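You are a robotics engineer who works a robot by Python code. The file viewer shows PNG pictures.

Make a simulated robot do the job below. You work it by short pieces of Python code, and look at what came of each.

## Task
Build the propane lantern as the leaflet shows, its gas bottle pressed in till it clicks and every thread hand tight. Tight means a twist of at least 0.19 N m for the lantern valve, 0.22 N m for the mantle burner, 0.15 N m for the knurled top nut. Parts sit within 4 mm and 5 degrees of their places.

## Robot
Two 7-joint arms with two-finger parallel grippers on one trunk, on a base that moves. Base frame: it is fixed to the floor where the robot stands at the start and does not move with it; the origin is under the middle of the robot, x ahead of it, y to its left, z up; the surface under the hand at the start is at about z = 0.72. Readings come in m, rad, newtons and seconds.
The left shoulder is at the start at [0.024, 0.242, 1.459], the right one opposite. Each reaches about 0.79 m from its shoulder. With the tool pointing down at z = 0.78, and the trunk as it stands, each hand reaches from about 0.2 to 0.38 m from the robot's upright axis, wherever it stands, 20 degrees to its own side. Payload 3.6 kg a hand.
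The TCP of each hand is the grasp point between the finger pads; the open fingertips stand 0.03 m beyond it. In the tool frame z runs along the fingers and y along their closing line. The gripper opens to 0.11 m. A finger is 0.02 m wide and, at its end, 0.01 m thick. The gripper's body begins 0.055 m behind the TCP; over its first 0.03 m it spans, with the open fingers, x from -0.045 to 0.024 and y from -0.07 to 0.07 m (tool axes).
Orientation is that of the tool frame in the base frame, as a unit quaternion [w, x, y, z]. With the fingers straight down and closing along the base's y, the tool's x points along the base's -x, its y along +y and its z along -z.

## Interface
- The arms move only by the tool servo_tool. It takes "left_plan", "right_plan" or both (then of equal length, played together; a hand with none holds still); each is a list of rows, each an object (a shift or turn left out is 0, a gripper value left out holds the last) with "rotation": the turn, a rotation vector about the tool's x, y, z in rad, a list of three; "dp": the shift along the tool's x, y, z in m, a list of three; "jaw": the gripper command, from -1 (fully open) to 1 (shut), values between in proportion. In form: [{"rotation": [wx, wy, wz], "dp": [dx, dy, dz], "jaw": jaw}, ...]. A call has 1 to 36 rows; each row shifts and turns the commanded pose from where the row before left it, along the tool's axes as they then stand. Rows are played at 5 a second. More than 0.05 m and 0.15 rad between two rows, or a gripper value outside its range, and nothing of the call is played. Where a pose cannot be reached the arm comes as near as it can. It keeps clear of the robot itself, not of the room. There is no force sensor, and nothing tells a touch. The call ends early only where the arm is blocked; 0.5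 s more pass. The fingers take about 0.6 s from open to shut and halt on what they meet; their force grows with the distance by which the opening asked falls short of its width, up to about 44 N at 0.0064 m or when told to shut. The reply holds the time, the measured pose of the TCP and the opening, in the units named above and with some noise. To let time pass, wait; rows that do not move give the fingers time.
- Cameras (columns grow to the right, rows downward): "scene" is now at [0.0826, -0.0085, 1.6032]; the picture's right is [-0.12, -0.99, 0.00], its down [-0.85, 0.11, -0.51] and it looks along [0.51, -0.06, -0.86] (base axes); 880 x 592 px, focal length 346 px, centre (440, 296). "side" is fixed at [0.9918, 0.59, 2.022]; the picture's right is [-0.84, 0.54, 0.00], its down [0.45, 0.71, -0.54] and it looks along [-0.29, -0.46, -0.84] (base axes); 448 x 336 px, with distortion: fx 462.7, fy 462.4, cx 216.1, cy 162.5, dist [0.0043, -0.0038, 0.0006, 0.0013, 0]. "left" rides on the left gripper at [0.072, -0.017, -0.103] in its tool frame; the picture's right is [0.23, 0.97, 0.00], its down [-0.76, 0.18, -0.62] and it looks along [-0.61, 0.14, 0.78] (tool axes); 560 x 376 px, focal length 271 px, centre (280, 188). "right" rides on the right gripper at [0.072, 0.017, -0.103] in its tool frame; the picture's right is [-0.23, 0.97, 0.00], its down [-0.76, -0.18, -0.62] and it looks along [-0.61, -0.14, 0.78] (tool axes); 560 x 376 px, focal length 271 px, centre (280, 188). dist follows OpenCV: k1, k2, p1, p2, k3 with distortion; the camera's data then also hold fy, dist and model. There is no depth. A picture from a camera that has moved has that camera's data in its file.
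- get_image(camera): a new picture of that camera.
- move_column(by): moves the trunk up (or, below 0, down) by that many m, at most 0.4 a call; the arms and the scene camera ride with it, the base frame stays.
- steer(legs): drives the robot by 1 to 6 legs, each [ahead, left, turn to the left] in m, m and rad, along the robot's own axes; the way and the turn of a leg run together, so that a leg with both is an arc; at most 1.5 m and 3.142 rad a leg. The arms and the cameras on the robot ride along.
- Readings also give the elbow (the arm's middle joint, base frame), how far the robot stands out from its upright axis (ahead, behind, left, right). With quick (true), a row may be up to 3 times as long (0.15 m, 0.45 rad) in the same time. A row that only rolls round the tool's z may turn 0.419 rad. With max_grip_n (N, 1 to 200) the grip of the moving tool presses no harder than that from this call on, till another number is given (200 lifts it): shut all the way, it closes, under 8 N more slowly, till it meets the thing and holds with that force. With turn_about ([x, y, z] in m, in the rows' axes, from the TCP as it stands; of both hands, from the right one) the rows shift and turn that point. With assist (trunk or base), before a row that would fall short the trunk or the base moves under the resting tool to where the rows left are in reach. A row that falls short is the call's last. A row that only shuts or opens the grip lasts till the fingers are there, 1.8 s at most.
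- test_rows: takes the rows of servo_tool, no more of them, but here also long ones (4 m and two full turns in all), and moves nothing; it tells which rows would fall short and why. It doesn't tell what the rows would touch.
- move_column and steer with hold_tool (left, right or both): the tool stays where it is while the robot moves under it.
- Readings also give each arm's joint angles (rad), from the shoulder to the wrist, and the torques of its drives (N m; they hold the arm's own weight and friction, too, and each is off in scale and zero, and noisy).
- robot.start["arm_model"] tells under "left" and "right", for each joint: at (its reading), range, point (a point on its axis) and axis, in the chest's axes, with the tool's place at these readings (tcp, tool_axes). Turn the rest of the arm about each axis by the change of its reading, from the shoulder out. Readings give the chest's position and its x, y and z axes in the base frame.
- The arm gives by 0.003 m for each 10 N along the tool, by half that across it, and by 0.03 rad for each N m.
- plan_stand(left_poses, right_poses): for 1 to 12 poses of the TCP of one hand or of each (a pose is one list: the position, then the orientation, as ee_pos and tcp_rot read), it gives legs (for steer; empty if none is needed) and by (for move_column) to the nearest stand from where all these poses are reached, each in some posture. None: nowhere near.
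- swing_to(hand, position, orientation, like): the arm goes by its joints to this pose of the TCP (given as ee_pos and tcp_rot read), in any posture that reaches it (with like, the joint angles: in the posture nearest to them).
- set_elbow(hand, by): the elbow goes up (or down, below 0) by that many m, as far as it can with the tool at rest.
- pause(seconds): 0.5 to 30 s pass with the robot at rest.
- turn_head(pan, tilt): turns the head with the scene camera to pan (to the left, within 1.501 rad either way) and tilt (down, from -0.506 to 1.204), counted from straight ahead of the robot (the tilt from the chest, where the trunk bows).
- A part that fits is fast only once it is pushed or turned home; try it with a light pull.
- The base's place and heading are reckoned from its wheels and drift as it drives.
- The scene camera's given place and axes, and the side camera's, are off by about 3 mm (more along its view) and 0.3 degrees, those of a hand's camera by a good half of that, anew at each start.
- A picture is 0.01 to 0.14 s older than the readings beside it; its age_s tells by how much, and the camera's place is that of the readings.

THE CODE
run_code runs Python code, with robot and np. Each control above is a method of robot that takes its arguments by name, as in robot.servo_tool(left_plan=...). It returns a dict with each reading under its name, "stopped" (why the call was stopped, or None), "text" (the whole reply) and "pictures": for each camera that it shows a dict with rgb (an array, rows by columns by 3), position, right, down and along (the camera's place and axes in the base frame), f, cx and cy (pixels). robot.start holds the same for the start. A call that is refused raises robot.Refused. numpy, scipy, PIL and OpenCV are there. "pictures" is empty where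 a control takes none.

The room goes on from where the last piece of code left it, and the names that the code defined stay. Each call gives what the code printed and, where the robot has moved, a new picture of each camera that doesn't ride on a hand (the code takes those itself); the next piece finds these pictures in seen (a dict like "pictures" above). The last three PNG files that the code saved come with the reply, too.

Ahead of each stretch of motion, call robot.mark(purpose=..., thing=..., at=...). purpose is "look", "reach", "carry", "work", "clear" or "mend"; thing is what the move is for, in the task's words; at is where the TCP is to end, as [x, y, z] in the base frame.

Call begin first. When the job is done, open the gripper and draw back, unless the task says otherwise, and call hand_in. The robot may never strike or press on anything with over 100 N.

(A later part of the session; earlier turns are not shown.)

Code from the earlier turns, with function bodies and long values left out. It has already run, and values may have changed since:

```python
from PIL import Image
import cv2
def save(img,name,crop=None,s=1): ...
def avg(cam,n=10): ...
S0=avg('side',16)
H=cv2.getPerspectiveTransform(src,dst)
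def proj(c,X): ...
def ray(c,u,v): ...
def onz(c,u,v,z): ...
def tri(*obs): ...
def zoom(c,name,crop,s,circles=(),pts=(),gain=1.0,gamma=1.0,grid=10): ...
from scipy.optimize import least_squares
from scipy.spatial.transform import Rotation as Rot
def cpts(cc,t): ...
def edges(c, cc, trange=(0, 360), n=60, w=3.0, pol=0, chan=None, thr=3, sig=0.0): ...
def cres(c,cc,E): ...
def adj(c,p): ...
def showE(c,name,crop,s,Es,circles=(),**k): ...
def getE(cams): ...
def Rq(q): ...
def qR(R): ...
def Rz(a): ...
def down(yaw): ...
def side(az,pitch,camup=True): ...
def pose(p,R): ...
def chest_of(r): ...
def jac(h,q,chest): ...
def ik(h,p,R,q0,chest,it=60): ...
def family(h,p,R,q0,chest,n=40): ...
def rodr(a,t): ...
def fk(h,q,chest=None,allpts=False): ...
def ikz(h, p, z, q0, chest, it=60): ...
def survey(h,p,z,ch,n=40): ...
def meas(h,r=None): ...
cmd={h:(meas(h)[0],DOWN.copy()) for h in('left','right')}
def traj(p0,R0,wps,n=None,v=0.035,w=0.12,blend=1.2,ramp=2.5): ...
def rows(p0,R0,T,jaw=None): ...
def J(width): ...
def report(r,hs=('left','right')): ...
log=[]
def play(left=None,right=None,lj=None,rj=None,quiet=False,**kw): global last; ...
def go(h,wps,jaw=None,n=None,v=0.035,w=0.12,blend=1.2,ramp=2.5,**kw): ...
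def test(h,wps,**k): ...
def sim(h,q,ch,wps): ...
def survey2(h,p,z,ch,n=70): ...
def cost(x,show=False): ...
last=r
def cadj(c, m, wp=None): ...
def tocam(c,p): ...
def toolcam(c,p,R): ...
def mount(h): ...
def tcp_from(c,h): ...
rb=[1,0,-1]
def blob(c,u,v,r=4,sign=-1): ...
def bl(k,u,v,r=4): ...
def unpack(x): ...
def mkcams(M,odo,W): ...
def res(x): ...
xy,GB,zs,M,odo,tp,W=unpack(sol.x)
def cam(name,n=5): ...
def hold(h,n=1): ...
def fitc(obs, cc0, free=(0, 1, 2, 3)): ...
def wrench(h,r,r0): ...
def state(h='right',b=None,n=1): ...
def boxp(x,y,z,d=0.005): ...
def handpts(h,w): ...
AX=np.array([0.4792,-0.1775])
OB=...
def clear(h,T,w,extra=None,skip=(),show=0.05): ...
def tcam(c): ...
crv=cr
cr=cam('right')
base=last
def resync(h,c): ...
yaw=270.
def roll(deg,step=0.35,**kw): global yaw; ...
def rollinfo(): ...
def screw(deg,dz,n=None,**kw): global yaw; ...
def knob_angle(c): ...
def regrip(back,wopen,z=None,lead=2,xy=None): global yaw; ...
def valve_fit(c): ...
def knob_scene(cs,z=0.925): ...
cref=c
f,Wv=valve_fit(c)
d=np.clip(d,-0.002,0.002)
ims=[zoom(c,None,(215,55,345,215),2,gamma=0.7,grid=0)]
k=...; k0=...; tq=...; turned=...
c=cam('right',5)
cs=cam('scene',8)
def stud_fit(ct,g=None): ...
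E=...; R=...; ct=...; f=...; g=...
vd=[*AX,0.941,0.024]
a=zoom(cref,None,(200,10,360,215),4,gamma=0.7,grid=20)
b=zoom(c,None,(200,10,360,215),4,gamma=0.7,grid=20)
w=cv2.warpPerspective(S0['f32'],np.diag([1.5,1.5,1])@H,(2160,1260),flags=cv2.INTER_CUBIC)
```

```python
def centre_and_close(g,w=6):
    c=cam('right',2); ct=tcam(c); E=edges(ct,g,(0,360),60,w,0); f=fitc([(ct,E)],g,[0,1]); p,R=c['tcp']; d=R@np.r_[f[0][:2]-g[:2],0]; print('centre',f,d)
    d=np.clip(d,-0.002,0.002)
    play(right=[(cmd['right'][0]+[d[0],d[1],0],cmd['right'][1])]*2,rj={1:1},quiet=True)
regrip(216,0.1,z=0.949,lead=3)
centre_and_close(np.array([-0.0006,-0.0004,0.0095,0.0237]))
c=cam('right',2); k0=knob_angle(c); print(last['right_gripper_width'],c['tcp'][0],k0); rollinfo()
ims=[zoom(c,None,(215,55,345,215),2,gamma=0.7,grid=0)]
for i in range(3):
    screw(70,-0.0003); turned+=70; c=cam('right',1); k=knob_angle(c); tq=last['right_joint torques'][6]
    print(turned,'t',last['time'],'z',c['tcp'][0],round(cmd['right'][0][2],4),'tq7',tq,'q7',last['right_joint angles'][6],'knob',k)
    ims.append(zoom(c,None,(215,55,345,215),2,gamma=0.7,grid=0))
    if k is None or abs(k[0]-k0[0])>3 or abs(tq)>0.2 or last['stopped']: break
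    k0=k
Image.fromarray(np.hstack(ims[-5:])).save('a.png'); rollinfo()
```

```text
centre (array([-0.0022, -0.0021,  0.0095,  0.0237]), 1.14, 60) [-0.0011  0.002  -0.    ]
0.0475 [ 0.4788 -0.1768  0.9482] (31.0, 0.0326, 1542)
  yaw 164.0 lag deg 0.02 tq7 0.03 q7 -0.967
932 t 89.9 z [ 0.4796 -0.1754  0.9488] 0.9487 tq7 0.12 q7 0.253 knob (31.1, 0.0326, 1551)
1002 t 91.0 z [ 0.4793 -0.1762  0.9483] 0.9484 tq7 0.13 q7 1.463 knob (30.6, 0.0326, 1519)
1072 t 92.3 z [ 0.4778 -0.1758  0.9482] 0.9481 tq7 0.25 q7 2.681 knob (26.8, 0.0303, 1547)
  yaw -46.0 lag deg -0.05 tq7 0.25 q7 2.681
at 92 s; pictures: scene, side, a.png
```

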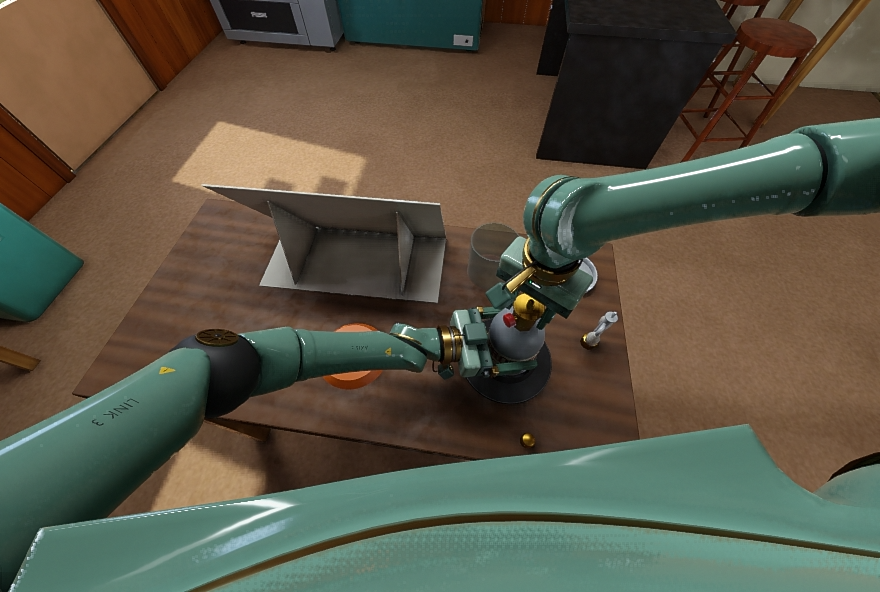

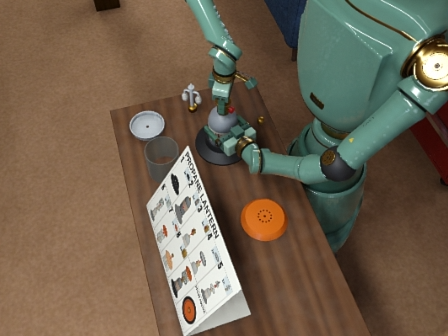

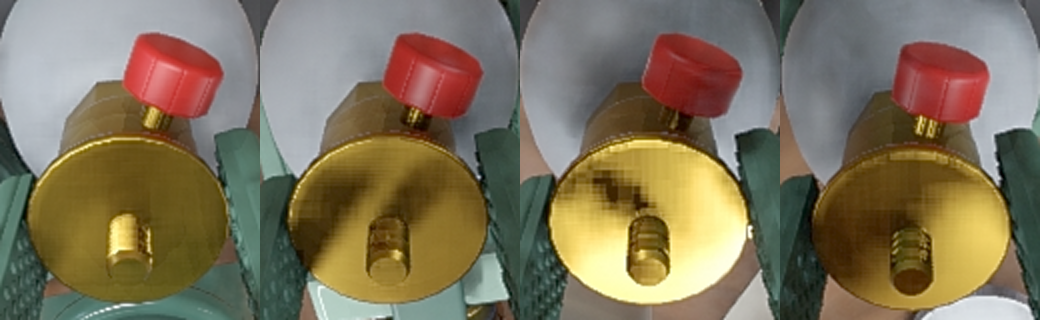

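```python
print(last['text'])
k0=knob_angle(cam('right',2))
screw(6,0,n=2); turned+=6; c=cam('right',2); print(k0,knob_angle(c),c['tcp'][0],cmd['right'][0],last['right_joint torques'],last['left_joint torques'],last['right_gripper_width']); rollinfo()
print(wrench('right',last,base))
zoom(c,'a.png',(200,10,360,225),4,gamma=0.7,grid=20)
```

```text
time: 92.3
left_ee_pos: [0.479, -0.1702, 0.8243]
left_tcp_rot: [0.472, 0.525, 0.542, -0.457]
left_gripper_width: 0.0954
left_joint angles: [0.906, 0.026, -1.943, 0.99, 0.405, 0.651, 0.182]
left_joint torques: [11.77, -2.73, 4.92, 1.97, 0.5, 0.48, 0.04]
left_elbow: [0.3917, 0.2224, 1.0367]
right_ee_pos: [0.4785, -0.1756, 0.947]
right_tcp_rot: [0.004, 0.391, 0.92, -0.003]
right_gripper_width: 0.0472
right_joint angles: [1.573, 0.777, -1.911, 2.155, 1.724, -1.525, 2.681]
right_joint torques: [11.94, 0.55, 5.4, 2.04, 0.55, 0.26, 0.25]
right_elbow: [0.4104, -0.4397, 1.2241]
right joints allow a turn about the tool's z of: [0.349, -5.76]
trunk travel left (down, up): [-0.372, 0.391]
robot x, y, heading: [0.1186, 0.0015, -0.001]
stands out: [0.423, 0.276, 0.305, 0.511]
chest position: [0.1525, -0.0, 1.2612]
chest axes: [[0.9958, -0.0006, -0.0913], [0.0006, 1.0, 0.0001], [0.0913, -0.0001, 0.9958]]
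head pan, tilt: [-0.124, 1.033]
(26.8, 0.0303, 1548) (25.5, 0.0296, 1531) [ 0.4792 -0.1753  0.9468] [ 0.4783 -0.1758  0.9481] [12.59, 0.46, 5.52, 1.4, 0.42, 0.08, 0.26] [11.9, -2.76, 5.06, 2.0, 0.5, 0.52, 0.06] 0.0476
  yaw -52.0 lag deg 0.41 tq7 0.26 q7 2.775
[ 1.6172  0.8953  1.1234 -0.0805 -0.1362  0.1708]
at 93 s; pictures: scene, side, a.png
```

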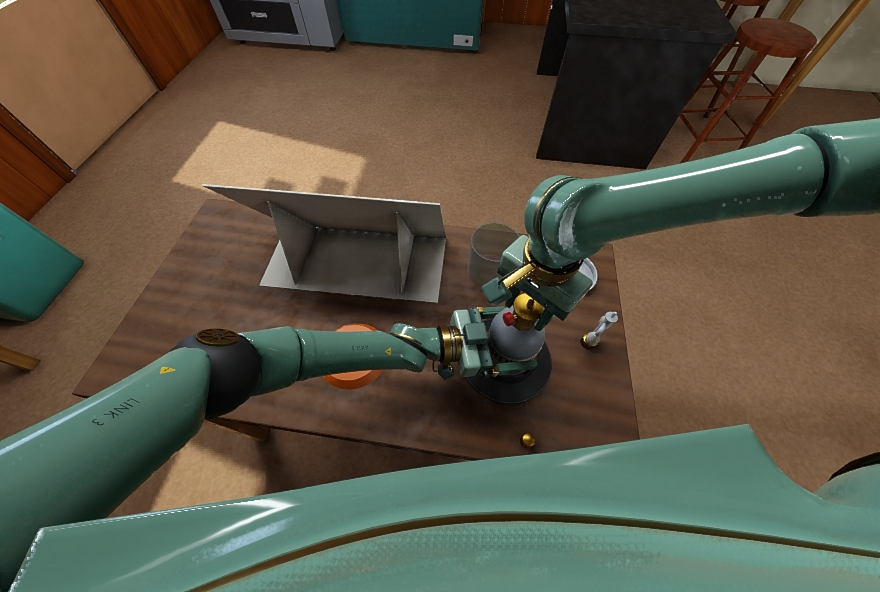

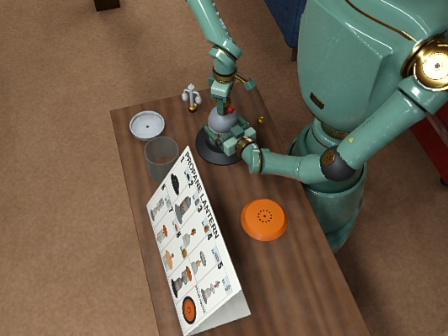

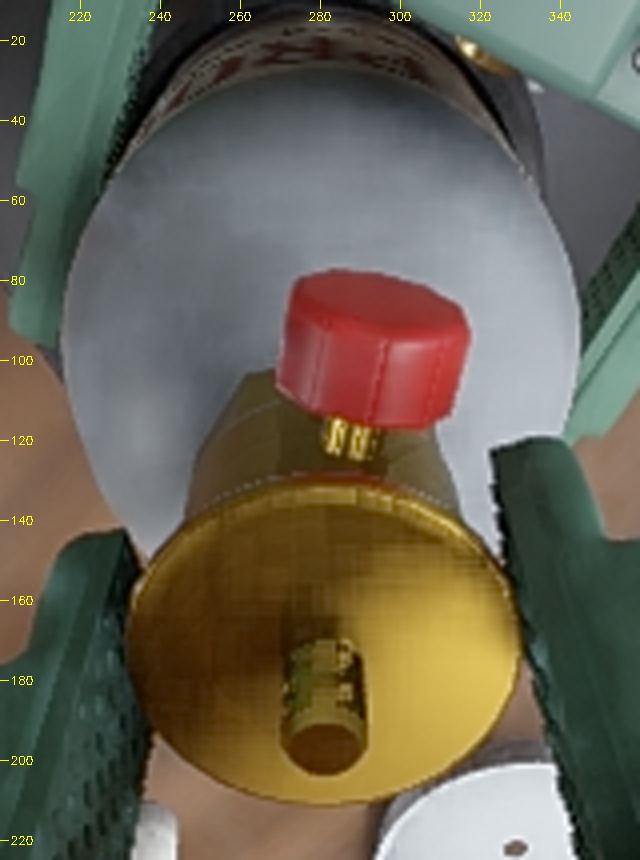

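```python
k0=knob_angle(c)
p,R=cmd['right']; T=[(p,R)]+[(p,R@Rz(np.radians(4*i))) for i in(1,2,3)]; yaw-=12; turned+=12
play(right=T,rj={0:1},max_grip_n=20,quiet=True)
c=cam('right',2); print(k0,knob_angle(c),c['tcp'][0],cmd['right'][0],last['right_joint torques'],last['left_joint torques'],last['right_gripper_width']); rollinfo()
print([ (l['right_joint angles'][6],l['right_joint torques'][6]) for l in log])
```

```text
(25.5, 0.0296, 1531) (25.2, 0.0295, 1530) [ 0.4786 -0.1757  0.9467] [ 0.4783 -0.1758  0.9481] [12.43, 1.17, 5.3, 1.04, 0.64, 0.02, 0.31] [11.77, -2.62, 4.9, 2.03, 0.59, 0.63, 0.07] 0.0472
  yaw -64.0 lag deg 0.56 tq7 0.31 q7 2.981
[(2.244, 0.05), (1.452, 0.02), (1.452, 0.07), (1.475, 0.04), (1.438, 0.07), (1.417, 0.13), (1.414, 0.14), (1.435, 0.0), (1.421, 0.04), (1.574, 0.05), (1.571, 0.08), (1.567, 0.04), (-2.777, 0.09), (-2.8, 0.09), (-2.798, 0.06), (-2.803, 0.08), (-0.723, 0.08), (0.105, 0.13), (0.929, 0.11), (1.765, 0.11), (2.704, 0.05), (-0.972, 0.04), (-0.974, -0.01), (0.253, 0.06), (1.461, 0.08), (2.712, 0.1), (2.878, 0.11), (-2.812, 0.08), (-2.801, 0.05), (-2.007, 0.11), (-1.211, 0.13), (-0.414, 0.11), (0.38, 0.12), (1.169, 0.12), (1.972, 0.12), (2.77, 0.05), (-0.981, 0.1), (-0.967, 0.03), (0.253, 0.12), (1.463, 0.13), (2.681, 0.25), (2.775, 0.26), (2.981, 0.31)]
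at 94 s; pictures: scene, side
```

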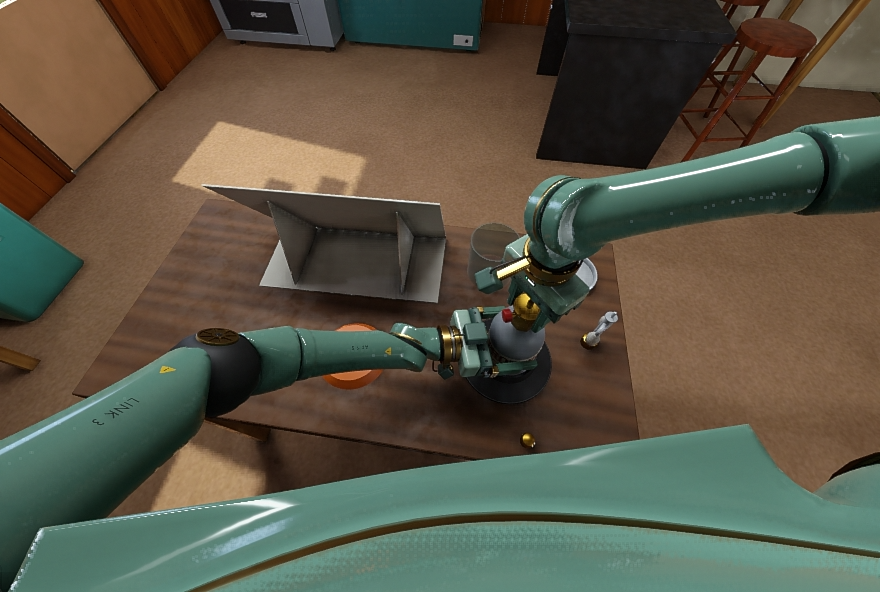

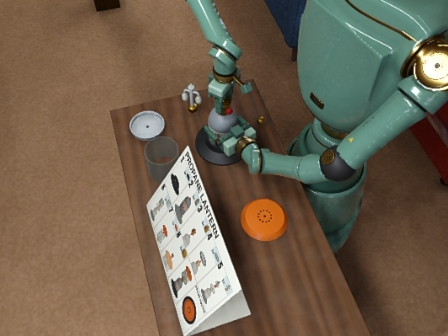

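```python
regrip(165,0.1,z=0.9478,lead=3,xy=[0.4796,-0.1773])
zero=last['right_joint torques'][6]
c=cam('right',2); ct=tcam(c); g=np.array([-0.0006,-0.0004,0.0095,0.0237]); E=edges(ct,g,(0,360),60,6,0); f=fitc([(ct,E)],g,[0,1]); print(f,c['tcp'][0],zero)
d=np.clip(c['tcp'][1]@np.r_[f[0][:2]-g[:2],0],-0.001,0.001)
play(right=[(cmd['right'][0]+[d[0],d[1],0],cmd['right'][1])]*2,rj={1:1},quiet=True,max_grip_n=8)
c=cam('right',2); print(knob_angle(c),last['right_joint torques'][6]); ims=[zoom(c,None,(215,80,345,225),3,gamma=0.7,grid=0)]
for i in range(2):
    screw(13,0,n=3); turned+=13; c=cam('right',2); print(turned,knob_angle(c),c['tcp'][0],last['right_joint torques'],last['right_gripper_width']); rollinfo()
    ims.append(zoom(c,None,(215,80,345,225),3,gamma=0.7,grid=0))
Image.fromarray(np.hstack(ims)).save('a.png')
```

```text
(array([-0.0028, -0.0012,  0.0095,  0.0237]), 1.22, 58) [ 0.4785 -0.1789  0.946 ] 0.1
(-171.7, 0.045, 130) 0.0
1103 (179.7, 0.0448, 152) [ 0.4805 -0.1771  0.9469] [13.12, 0.61, 6.67, 0.94, -0.18, 0.04, 0.16] 0.0476
  yaw 88.0 lag deg 0.54 tq7 0.16 q7 0.33
1116 (166.6, 0.0426, 191) [ 0.4793 -0.1766  0.9469] [12.61, 0.38, 5.65, 1.82, 0.3, 0.14, 0.25] 0.0478
  yaw 75.0 lag deg 0.46 tq7 0.25 q7 0.56
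at 103 s; pictures: scene, side, a.png
```

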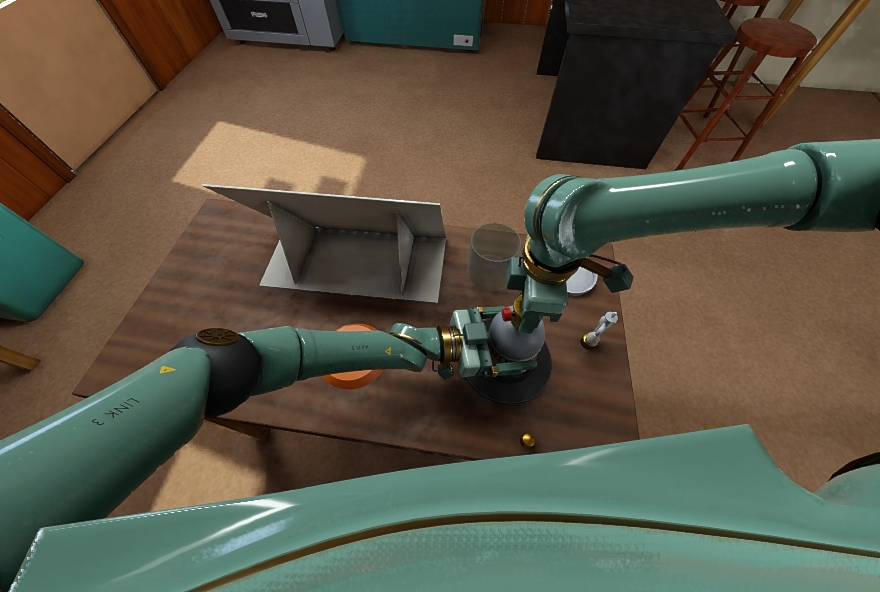

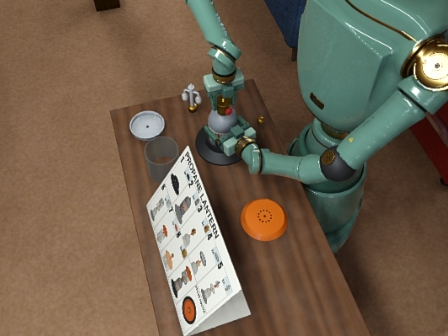

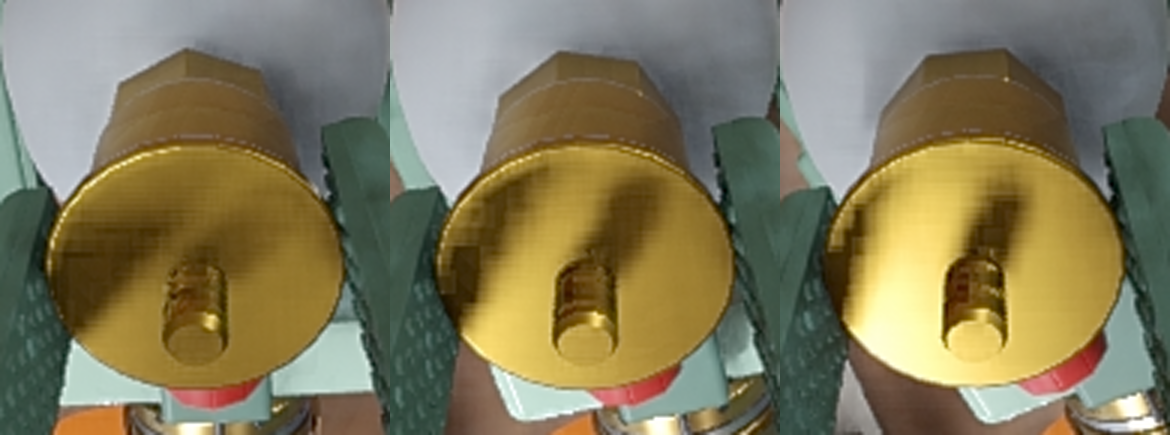

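```python
k0=knob_angle(c)
p,R=cmd['right']; p=p+[0,0,-0.0006]; T=[(p,R)]+[(p,R@Rz(np.radians(5.5*i))) for i in(1,2,3,4)]; yaw-=22
play(right=T,rj={0:1},max_grip_n=28,quiet=True)
c=cam('right',2); print(k0,knob_angle(c),c['tcp'][0],cmd['right'][0],last['right_joint torques'],last['left_joint torques'],last['right_gripper_width']); rollinfo()
ims.append(zoom(c,None,(215,80,345,225),3,gamma=0.7,grid=0)); Image.fromarray(np.hstack(ims[-2:])).save('a.png')
cs=cam('scene',4); print(knob_scene(cs)); zoom(cs,'b.png',(450,260,580,410),7,gamma=0.7)
```

```text
(166.6, 0.0426, 191) (149.7, 0.0405, 258) [ 0.4785 -0.1763  0.9456] [ 0.48   -0.1763  0.9472] [13.25, 1.58, 6.18, 0.43, 0.1, 0.32, 0.67] [12.01, -3.63, 5.47, 2.87, 0.81, 0.82, 0.15] 0.0477
  yaw 53.0 lag deg 1.1 tq7 0.67 q7 0.932
(87.7, 0.0323, 105)
at 105 s; pictures: scene, side, a.png, b.png
```

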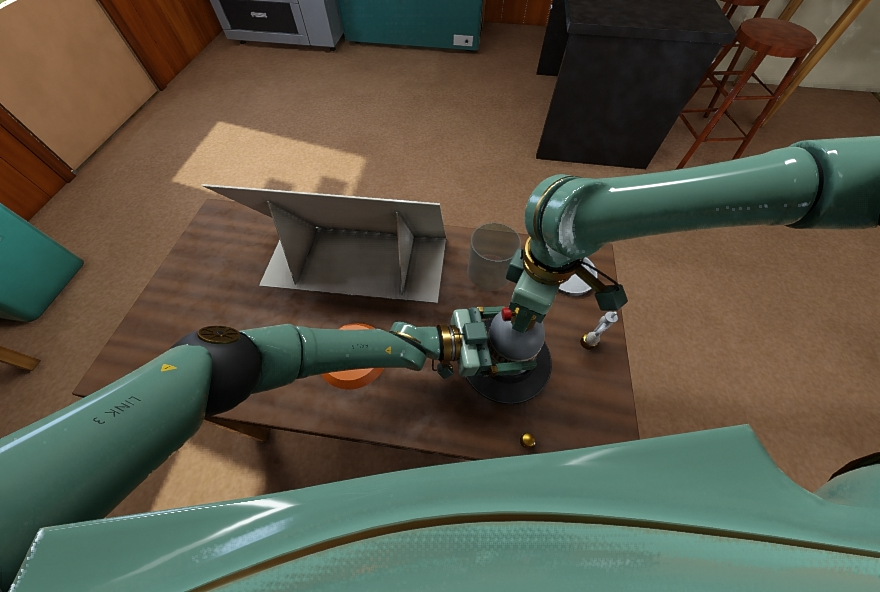

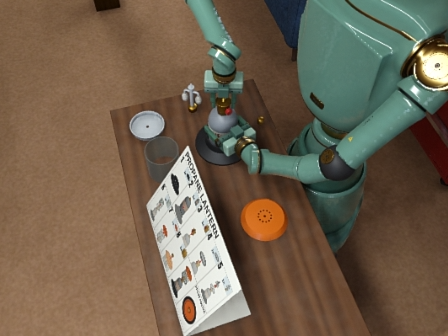

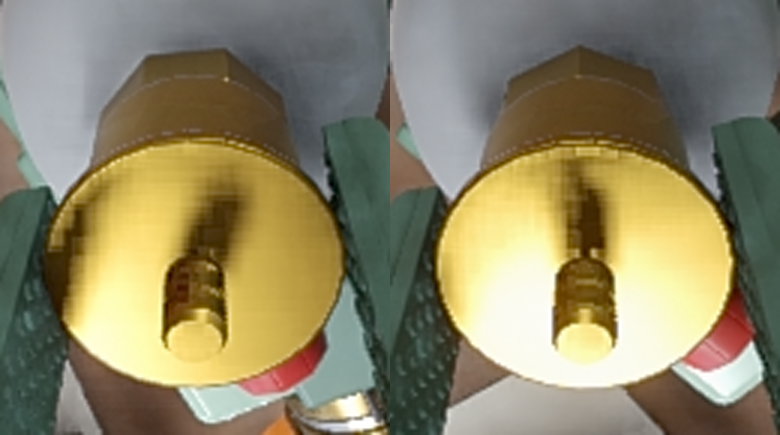

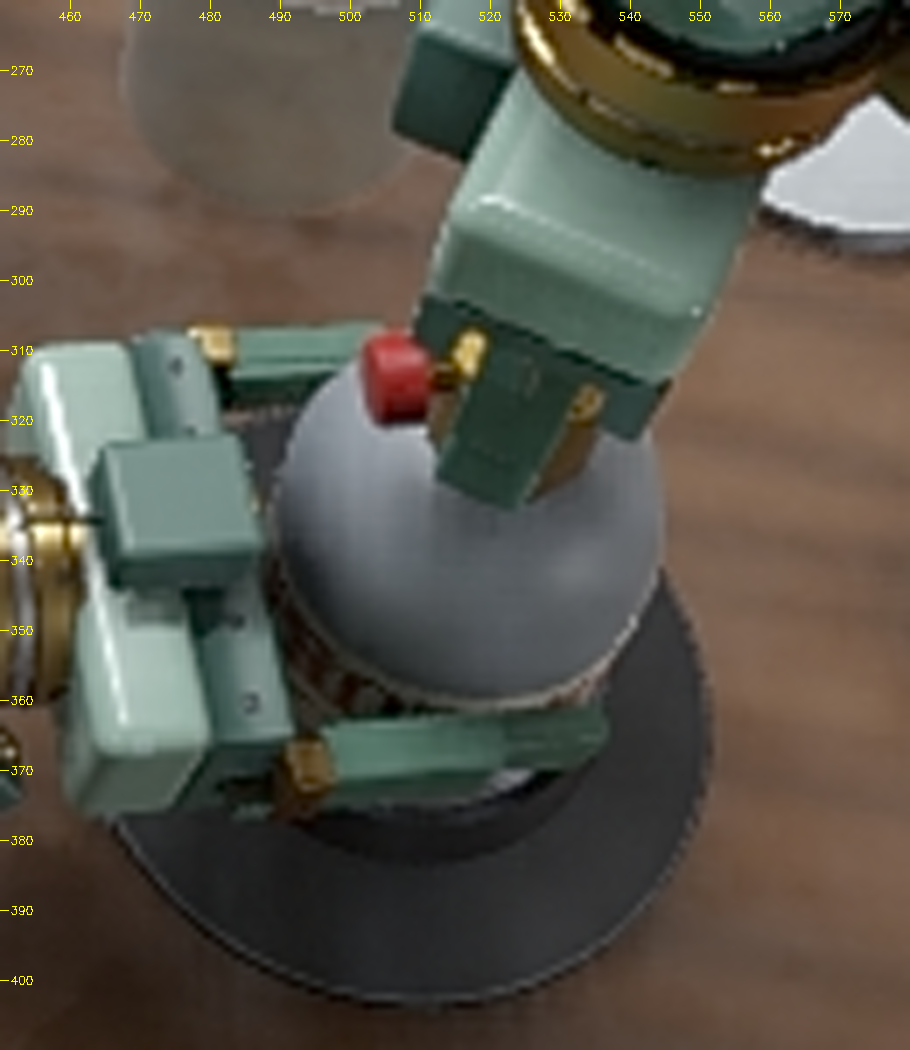

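```python
OB['valve']=[(*AX,0.89,0.937,0.024),(*AX,0.89,0.954,0.005),(AX[0],AX[1]+0.034,0.91,0.932,0.013)]
robot.mark(purpose='clear',thing='lantern valve',at=[0.48,-0.177,1.0])
play(right=hold('right'),rj=J(0.075),quiet=True)
TC=np.array([0.6662,-0.3765]); az=128.; u=np.array([np.cos(np.radians(az)),np.sin(np.radians(az))]); G_=TC+0.059*u
wps=[([*cmd['right'][0][:2],1.02],down(53)),([0.58,-0.29,0.99],down(42)),([*G_,0.93],down(az-90)),([*G_,0.83],down(az-90))]
TR=traj(*cmd['right'],wps,v=0.032,blend=0.9)
clear('right',TR+traj(*TR[-1],[([*G_,0.754],down(az-90))]),[0.075]*6+[0.032]*30)
print(robot.test_rows(right_plan=rows(*cmd['right'],TR+traj(*TR[-1],[([*G_,0.754],down(az-90))])))['text'])
```

```text
right 21 rows; clearance {'bottle': (0.0287, 0), 'valve': (0.0101, 1), 'tray': (-0.0069, 20), 'table': (0.0045, 20), 'burner': (0.022, 20), 'glass': (0.0434, 18)}
every row is in reach
at 105 s; pictures: scene, side
```

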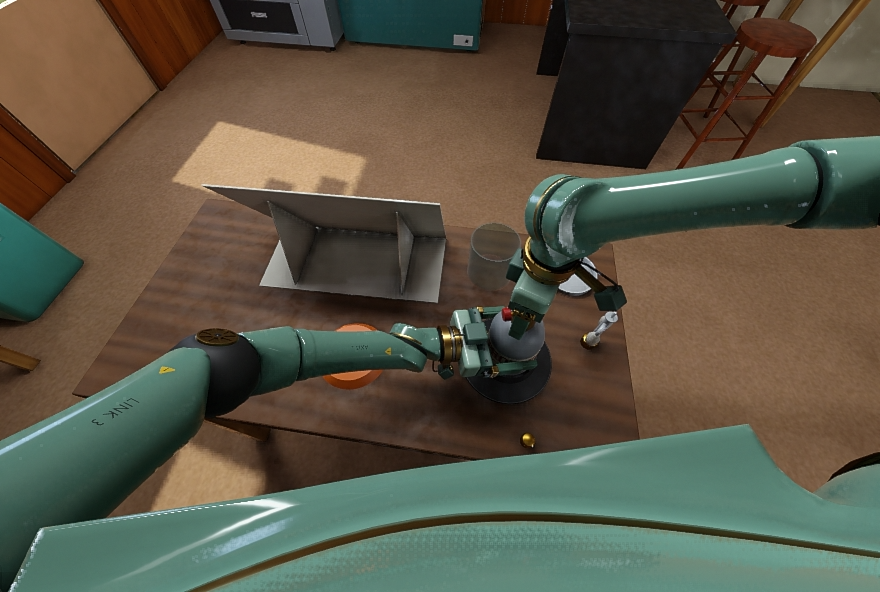

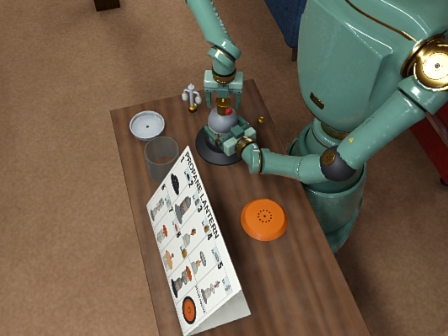

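```python
robot.mark(purpose='reach',thing='globe tray',at=[*[float(v) for v in G_],0.754])
wps[-1]=([*G_,0.795],down(az-90))
TR=traj(*cmd['right'],wps,v=0.032,blend=0.9)
play(right=TR,rj={7:J(0.03)})
cr=cam('right'); cs=cam('scene'); p,R=cr['tcp']; print(p,R[:,2])
tr=GB['tray']; E=edges(cr,tr,(0,360),80,4,-1); f=fitc([(cr,E)],tr,[0,1,2]); print('tray',f)
hl=[*f[0][:2],0.7215,0.005]; E=edges(cr,hl,(0,360),30,3,1); print('hole',fitc([(cr,E)],hl,[0,1,3]))
zoom(cr,'a.png',(60,20,360,240),4,[f[0],hl,(*f[0][:3],0.057)],gamma=0.9,grid=20)
vd=[*AX,0.9365,0.0237]; E=edges(cs,vd,(0,360),40,2,0); print('valve disc',fitc([(cs,E)],vd,[0,1]))
zoom(cs,'b.png',(490,280,560,350),12,[vd,(*AX,0.953,0.0047)],gamma=0.8)
```

```text
t 109.2 stopped None
  right [ 0.6303 -0.3301  0.794 ] err mm [ 0.4 -0.1 -1. ] rot deg [-0.25 -0.33  0.28] w 0.0303
    q [1.185, 0.686, -1.705, 1.1, 1.738, -1.196, 0.145] tq [16.76, 3.15, 5.27, 0.48, -0.04, 0.03, 0.08] el [0.4012, -0.418, 1.1343]
[ 0.6309 -0.3305  0.7962] [ 0.0035 -0.002  -1.    ]
tray (array([ 0.6674, -0.3758,  0.734 ,  0.0611]), 0.09, 74)
hole (array([ 0.667 , -0.3757,  0.7215,  0.0053]), 0.04, 30)
valve disc (array([ 0.4821, -0.1785,  0.9365,  0.0237]), 0.11, 40)
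at 109 s; pictures: scene, side, a.png, b.png
```

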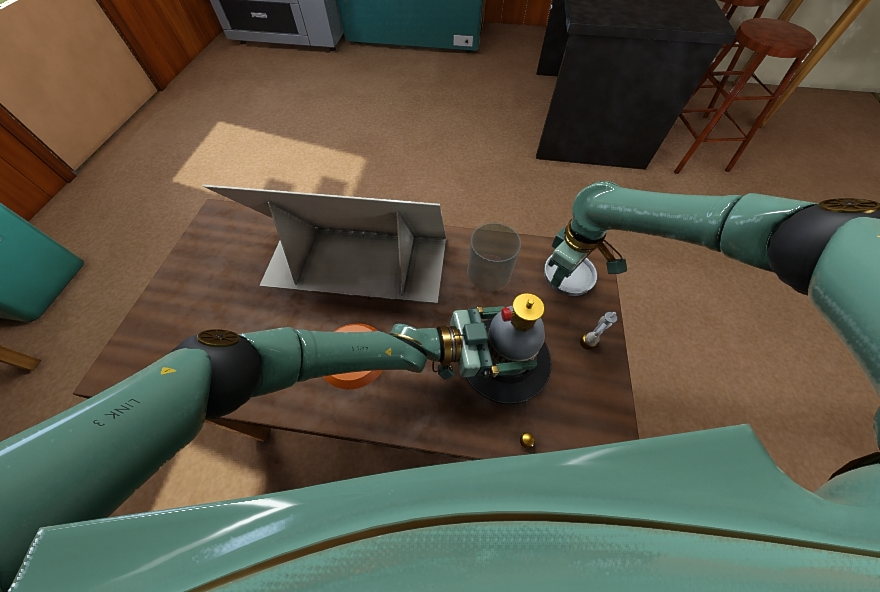

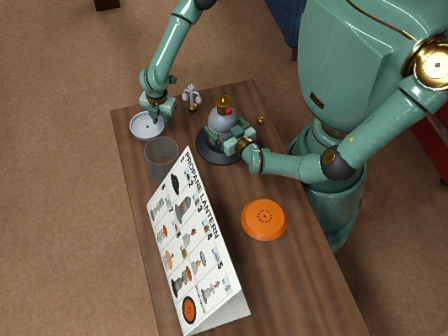

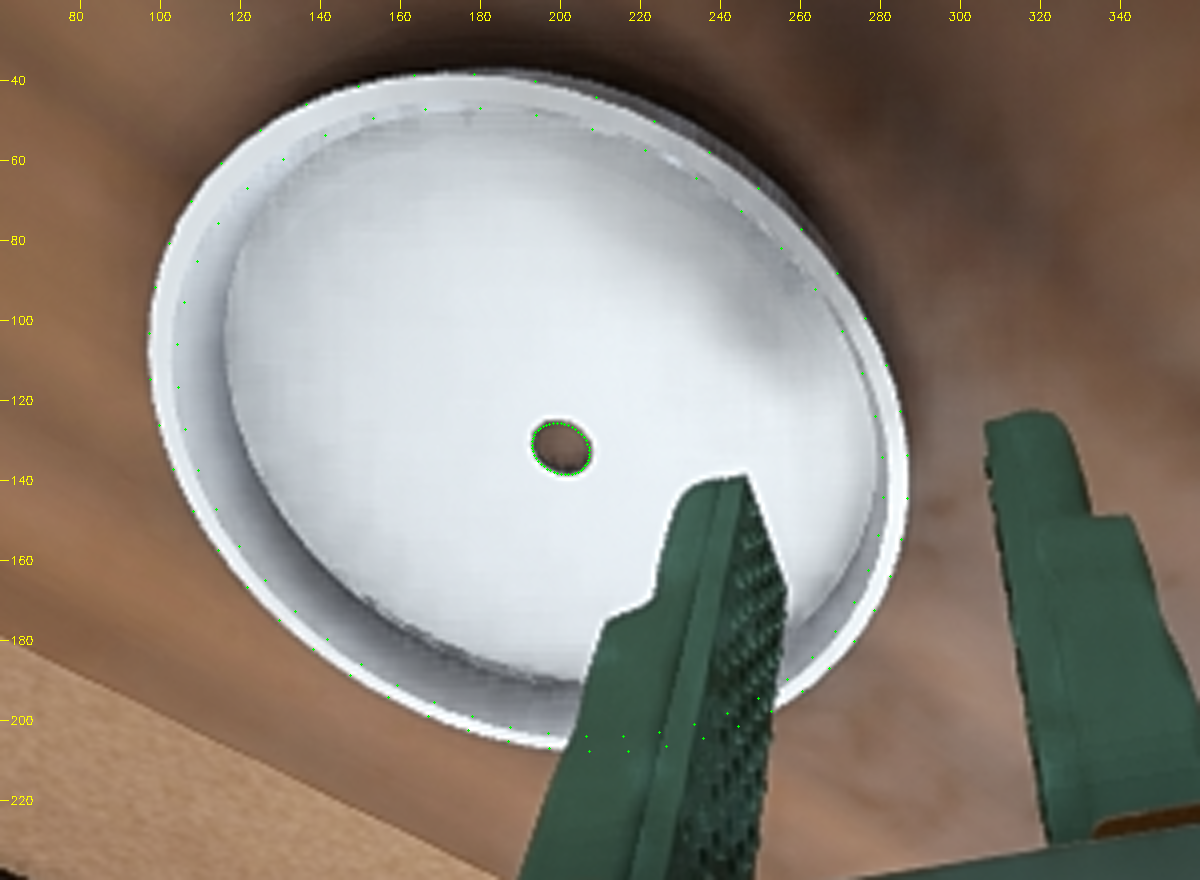

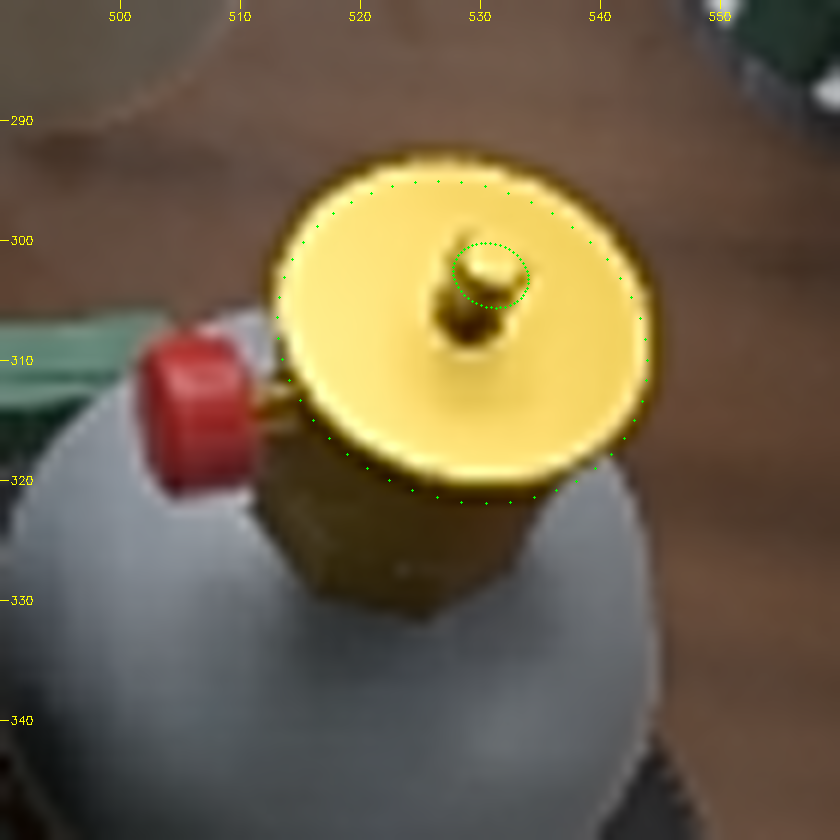

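```python
resync('right',cr)
TC=np.array([0.6672,-0.3757]); G_=TC+0.0588*u
go('right',[([*G_,0.7538],down(az-90),0.014)])
c=cam('right',1); print(c['tcp'][0])
play(right=hold('right'),rj=1,max_grip_n=30)
cr=cam('right'); p,R=cr['tcp']; print(p,R[:,2])
E=edges(cr,[*TC,0.734,0.0611],(-30,95),50,4,-1); E2=edges(cr,[*TC,0.734,0.0611],(160,330),50,4,-1); f=fitc([(cr,E),(cr,E2)],[*TC,0.734,0.0611],[0,1,2]); print('tray',f)
zoom(cr,'a.png',(20,20,360,280),4,[f[0],(*f[0][:2],0.7215,0.0053)],gamma=0.9,grid=20)
crt=cr
```

```text
cmd right [ 0.6307 -0.3304  0.7954]
t 110.8 stopped None
  right [ 0.6304 -0.33    0.7533] err mm [-0.6 -0.6 -0.5] rot deg [-0.11  0.32 -0.08] w 0.0303
    q [1.098, 0.579, -1.676, 0.89, 1.744, -1.129, 0.026] tq [16.76, 3.01, 4.36, 0.67, 0.03, 0.07, 0.09] el [0.4027, -0.3872, 1.108]
[ 0.6313 -0.3291  0.7537]
t 112.4 stopped None
  right [ 0.6309 -0.3299  0.7532] err mm [-0.1 -0.5 -0.6] rot deg [-0.29 -0.22 -0.19] w 0.0045
    q [1.1, 0.585, -1.677, 0.901, 1.733, -1.122, 0.033] tq [15.08, 2.2, 4.36, -0.08, 0.15, -0.07, 0.1] el [0.4026, -0.3881, 1.1074]
[ 0.6314 -0.3296  0.754 ] [-0.0003 -0.0041 -1.    ]
tray (array([ 0.668 , -0.3755,  0.7334,  0.0611]), 0.14, 96)
at 112 s; pictures: scene, side, a.png
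```

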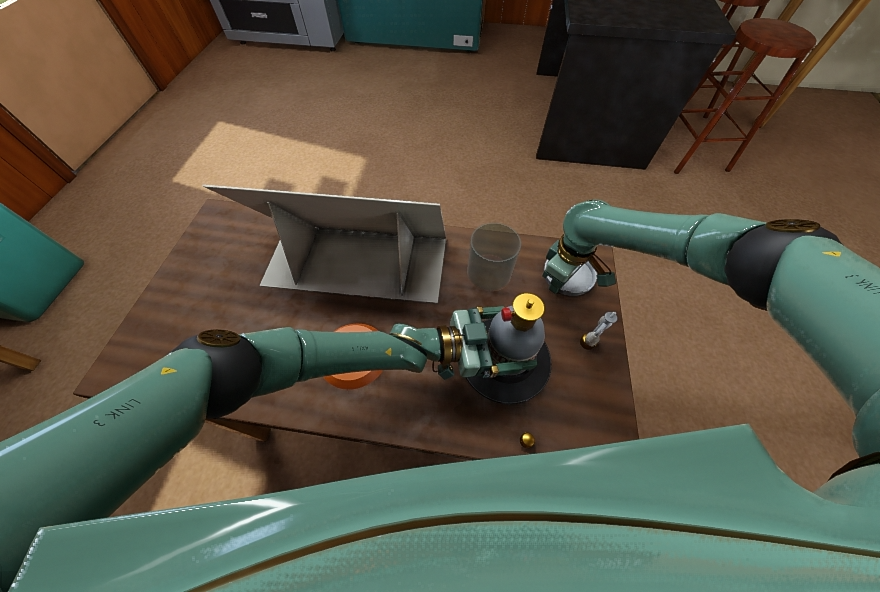

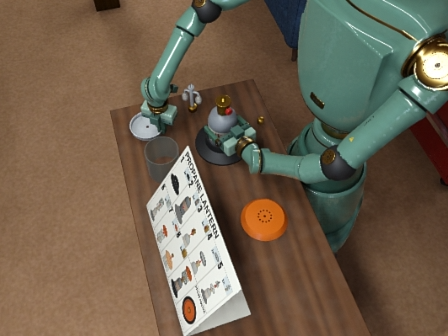

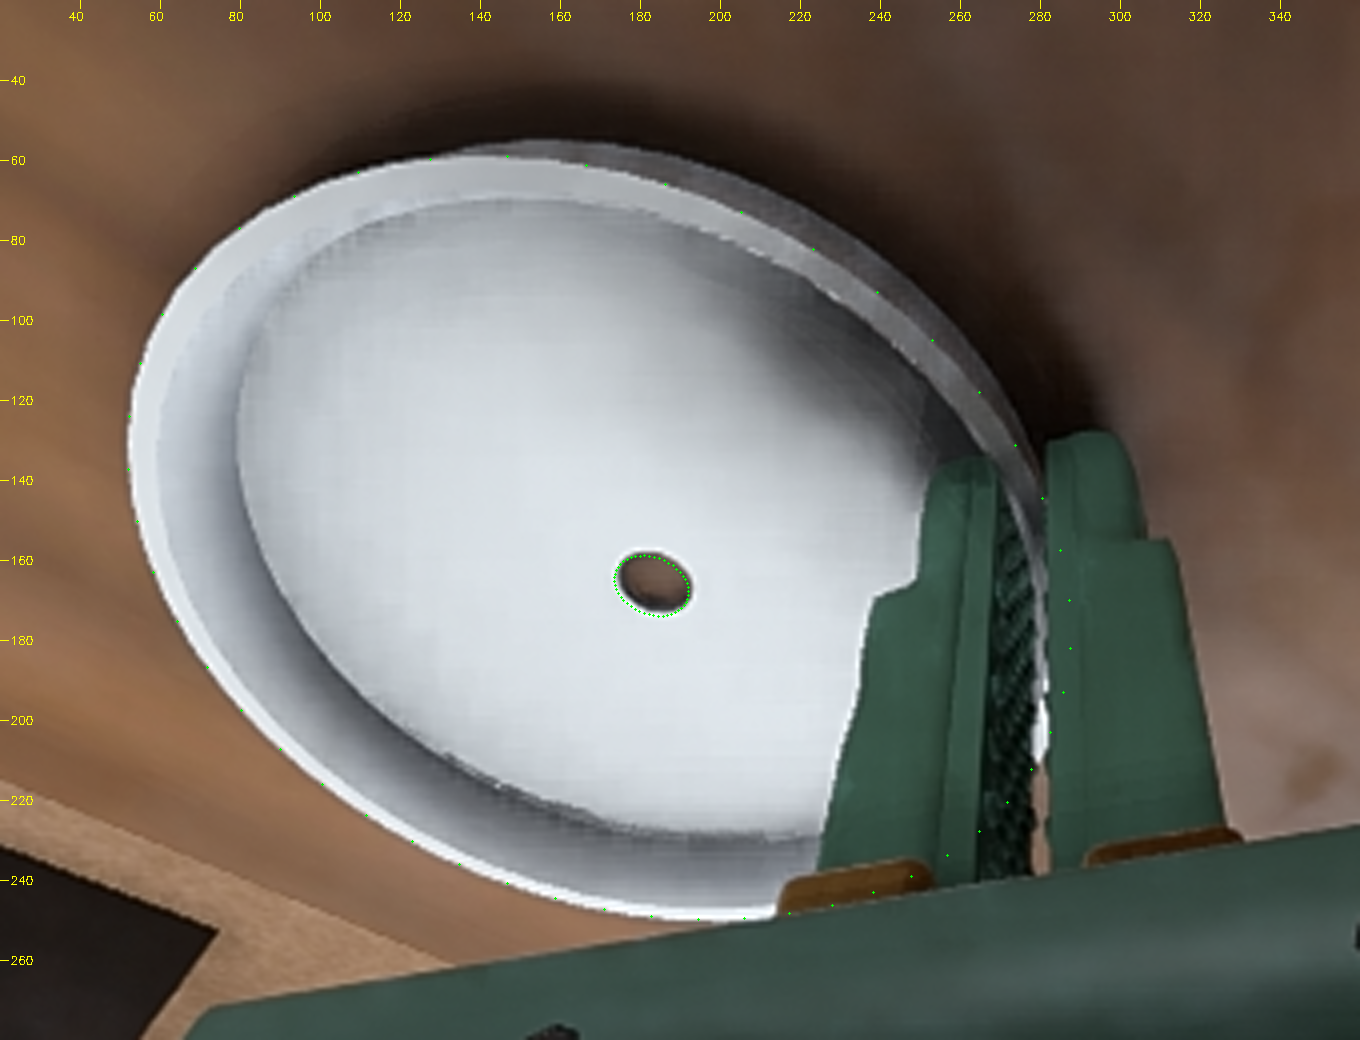

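```python
robot.mark(purpose='carry',thing='globe tray',at=[0.521,-0.136,0.973])
AX=np.array([0.4795,-0.1775]); Ry=down(-45); off=np.array([0,-0.0587,0.0345])
Pt=np.r_[AX,0.961]-Ry@off; print(Pt)
wps=[([*G_,0.86],down(az-90)),([0.62,-0.25,0.99],down(5)),([*(Pt[:2]+[0.02,-0.02]),1.02],down(-42)),([*Pt[:2],1.012],Ry,0.02),(Pt,Ry,0.01)]
TR=traj(*cmd['right'],wps,v=0.032,blend=0.9)
tt=np.linspace(0,6.28,40); tpts=np.vstack([cpts([0,-0.0587,z,r],tt) for z,r in((0.0345,0.061),(0.0345,0.045),(0.0345,0.03),(0.0345,0.015),(0.0345,0.007),(0.02,0.061))])
clear('right',TR,0.0045,tpts,skip=('tray',))
print(robot.test_rows(right_plan=rows(*cmd['right'],TR))['text'])
play(right=TR)
cr=cam('right'); cs=cam('scene'); p,R=cr['tcp']; print(p,R[:,2]); base=last
def circ3(x,t):
    # tilted circle: centre(3), tilt about x and y, radius
    Rm=Rot.from_rotvec([x[3],x[4],0]).as_matrix(); return x[:3]+np.stack([x[5]*np.cos(t),x[5]*np.sin(t),0*t],1)@Rm.T
def cres3(c,x,E):
    uv=proj(c,circ3(x,np.linspace(0,2*np.pi,241))); a=uv[:-1]; d=uv[1:]-a; m=(a+uv[1:])/2
    i=np.argmin(((E[:,None]-m[None])**2).sum(2),1); dn=d[i]/np.linalg.norm(d[i],axis=1)[:,None]; e=E-a[i]; return e[:,0]*dn[:,1]-e[:,1]*dn[:,0]
def fit3(obs,x0,free=(0,1,2,3,4)):
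    x0=np.array(x0,float); free=list(free)
    def f(x):
        y=x0.copy(); y[free]=x; return np.concatenate([cres3(c,y,E) for c,E in obs if len(E)])
    s=least_squares(f,x0[free],x_scale=0.001,loss='soft_l1',f_scale=0.3); y=x0.copy(); y[free]=s.x; return y,round(float(np.median(abs(s.fun))),2),len(s.fun)
def trayfit(c):
    ct=tcam(c); g=[0,-0.0587,0.0205,0.0611]
    E=np.vstack([edges(ct,g,(-15,50),30,5,-1),edges(ct,g,(150,345),70,5,-1)]); f=fit3([(ct,E)],[*g[:3],0,0,g[3]])
    h=[0,-0.0587,0.0325,0.0053]; Eh=edges(ct,h,(0,360),30,4,1); return f,fitc([(ct,Eh)],h,[0,1])
print(trayfit(crt)); print(trayfit(cr))
st_=(*AX,0.955,0.004); hw=(*(p+R@[0,-0.0587,0.0325]),0.0053); print(hw)
a=zoom(cr,None,(155,135,215,195),10,[st_,hw],gamma=0.9); b=zoom(cs,None,(510,280,555,325),600/45,[st_,hw],gamma=0.9); Image.fromarray(np.hstack([a,b[:600]])).save('a.png')
```

```text
[ 0.521  -0.136   0.9955]
right 21 rows; clearance {'table': (0.0029, 0), 'burner': (0.0249, 0), 'glass': (0.0421, 0), 'valve': (0.0072, 20)}
every row is in reach
t 117.0 stopped None
  right [ 0.5217 -0.1359  0.9948] err mm [ 0.7  0.1 -0.7] rot deg [-0.23  0.34 -0.13] w 0.004
    q [1.78, 0.606, -1.963, 2.0, 1.957, -1.471, 2.594] tq [14.57, -0.02, 7.27, -0.07, -0.23, 0.1, 0.04] el [0.4428, -0.4006, 1.2776]
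[ 0.5223 -0.1371  0.9936] [-0.0072 -0.0046 -1.    ]
((array([-0.0011, -0.0603,  0.0227,  0.0049, -0.0188,  0.0611]), 0.19, 98), (array([-0.0003, -0.0577,  0.0325,  0.0053]), 0.06, 30))
((array([-0.0007, -0.0601,  0.0225,  0.0061, -0.0507,  0.0611]), 0.67, 68), (array([-0.0009, -0.0602,  0.0325,  0.0053]), 0.76, 9))
(np.float64(0.4804478051423163), np.float64(-0.17870236149657387), np.float64(0.9615584765497964), 0.0053)
at 117 s; pictures: scene, side, a.png
```

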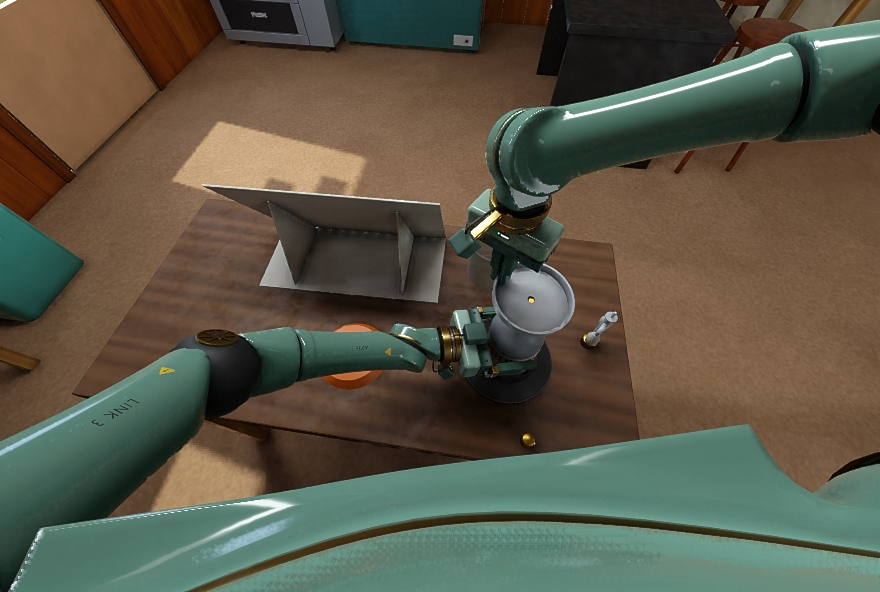

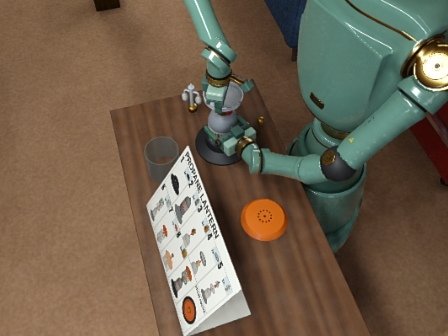

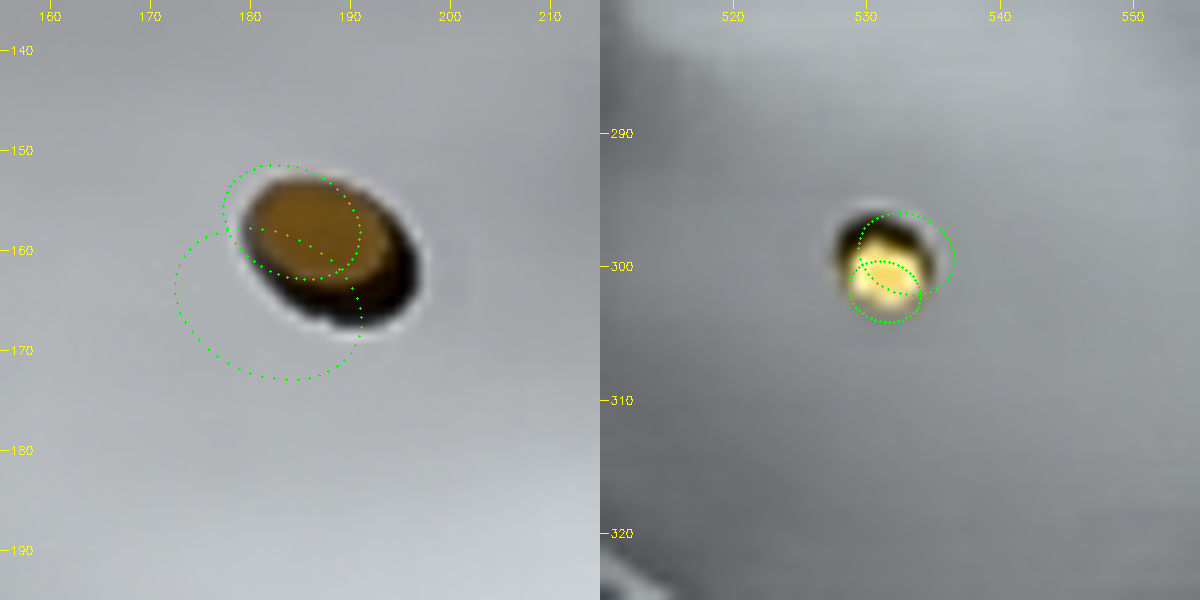

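```python
Hh,e1=tri((cr,188.2,160.2),(cs,531.4,299.8)); Ss,e2=tri((cr,186.8,158.2),(cs,531.6,300.8)); print(Hh,e1,Ss,e2,Hh-Ss)
ct=tcam(cr); print('hole in tool',R.T@(Hh-p))
def edges3(c,x,trange,n,w,pol,chan=None,thr=3):
    Rm=Rot.from_rotvec([x[3],x[4],0]).as_matrix(); return edges(toolcam(c,np.array(x[:3],float),Rm),[0,0,0,x[5]],trange,n,w,pol,chan,thr)
g=np.array([-0.0005,-0.059,0.0245,-0.06,0,0.0611])
for i in range(2):
    E=np.vstack([edges3(ct,g,(-15,50),30,5,-1),edges3(ct,g,(170,345),70,5,-1)]); g,er,n_=fit3([(ct,E)],g); print(g,er,n_)
im=zoom(ct,None,(20,20,360,280),4,gamma=0.9,grid=20)
for u_,v_ in E: cv2.circle(im,(int((u_-20)*4),int((v_-20)*4)),2,(255,0,255),-1)
Image.fromarray(im).save('a.png')
gw=np.array([*(p+R@g[:3]),0,0,0.0611]); 
Es=edges3(cs,gw,(100,380),60,3,-1); print(fit3([(cs,Es)],gw)); 
Er=E; print('both',fit3([(cs,Es),(cr,Er)],gw))
```

```text
[ 0.4824 -0.1779  0.9558] [array([0.01, 0.51]), array([-0.15,  0.14])] [ 0.4812 -0.1781  0.9546] [array([0.03, 0.75]), array([-0.22,  0.21])] [0.0012 0.0002 0.0013]
hole in tool [-0.0008 -0.0567  0.0382]
[-0.0012 -0.0606  0.0286 -0.0716 -0.0162  0.0611] 0.43 72
[-0.001  -0.0593  0.0268 -0.1002 -0.0136  0.0611] 0.1 98
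(array([ 0.4848, -0.181 ,  0.9638,  0.0411, -0.0682,  0.0611]), 0.1, 57)
both (array([ 0.4819, -0.1784,  0.9693,  0.0706, -0.0659,  0.0611]), 0.18, 155)
at 117 s; pictures: a.png
```

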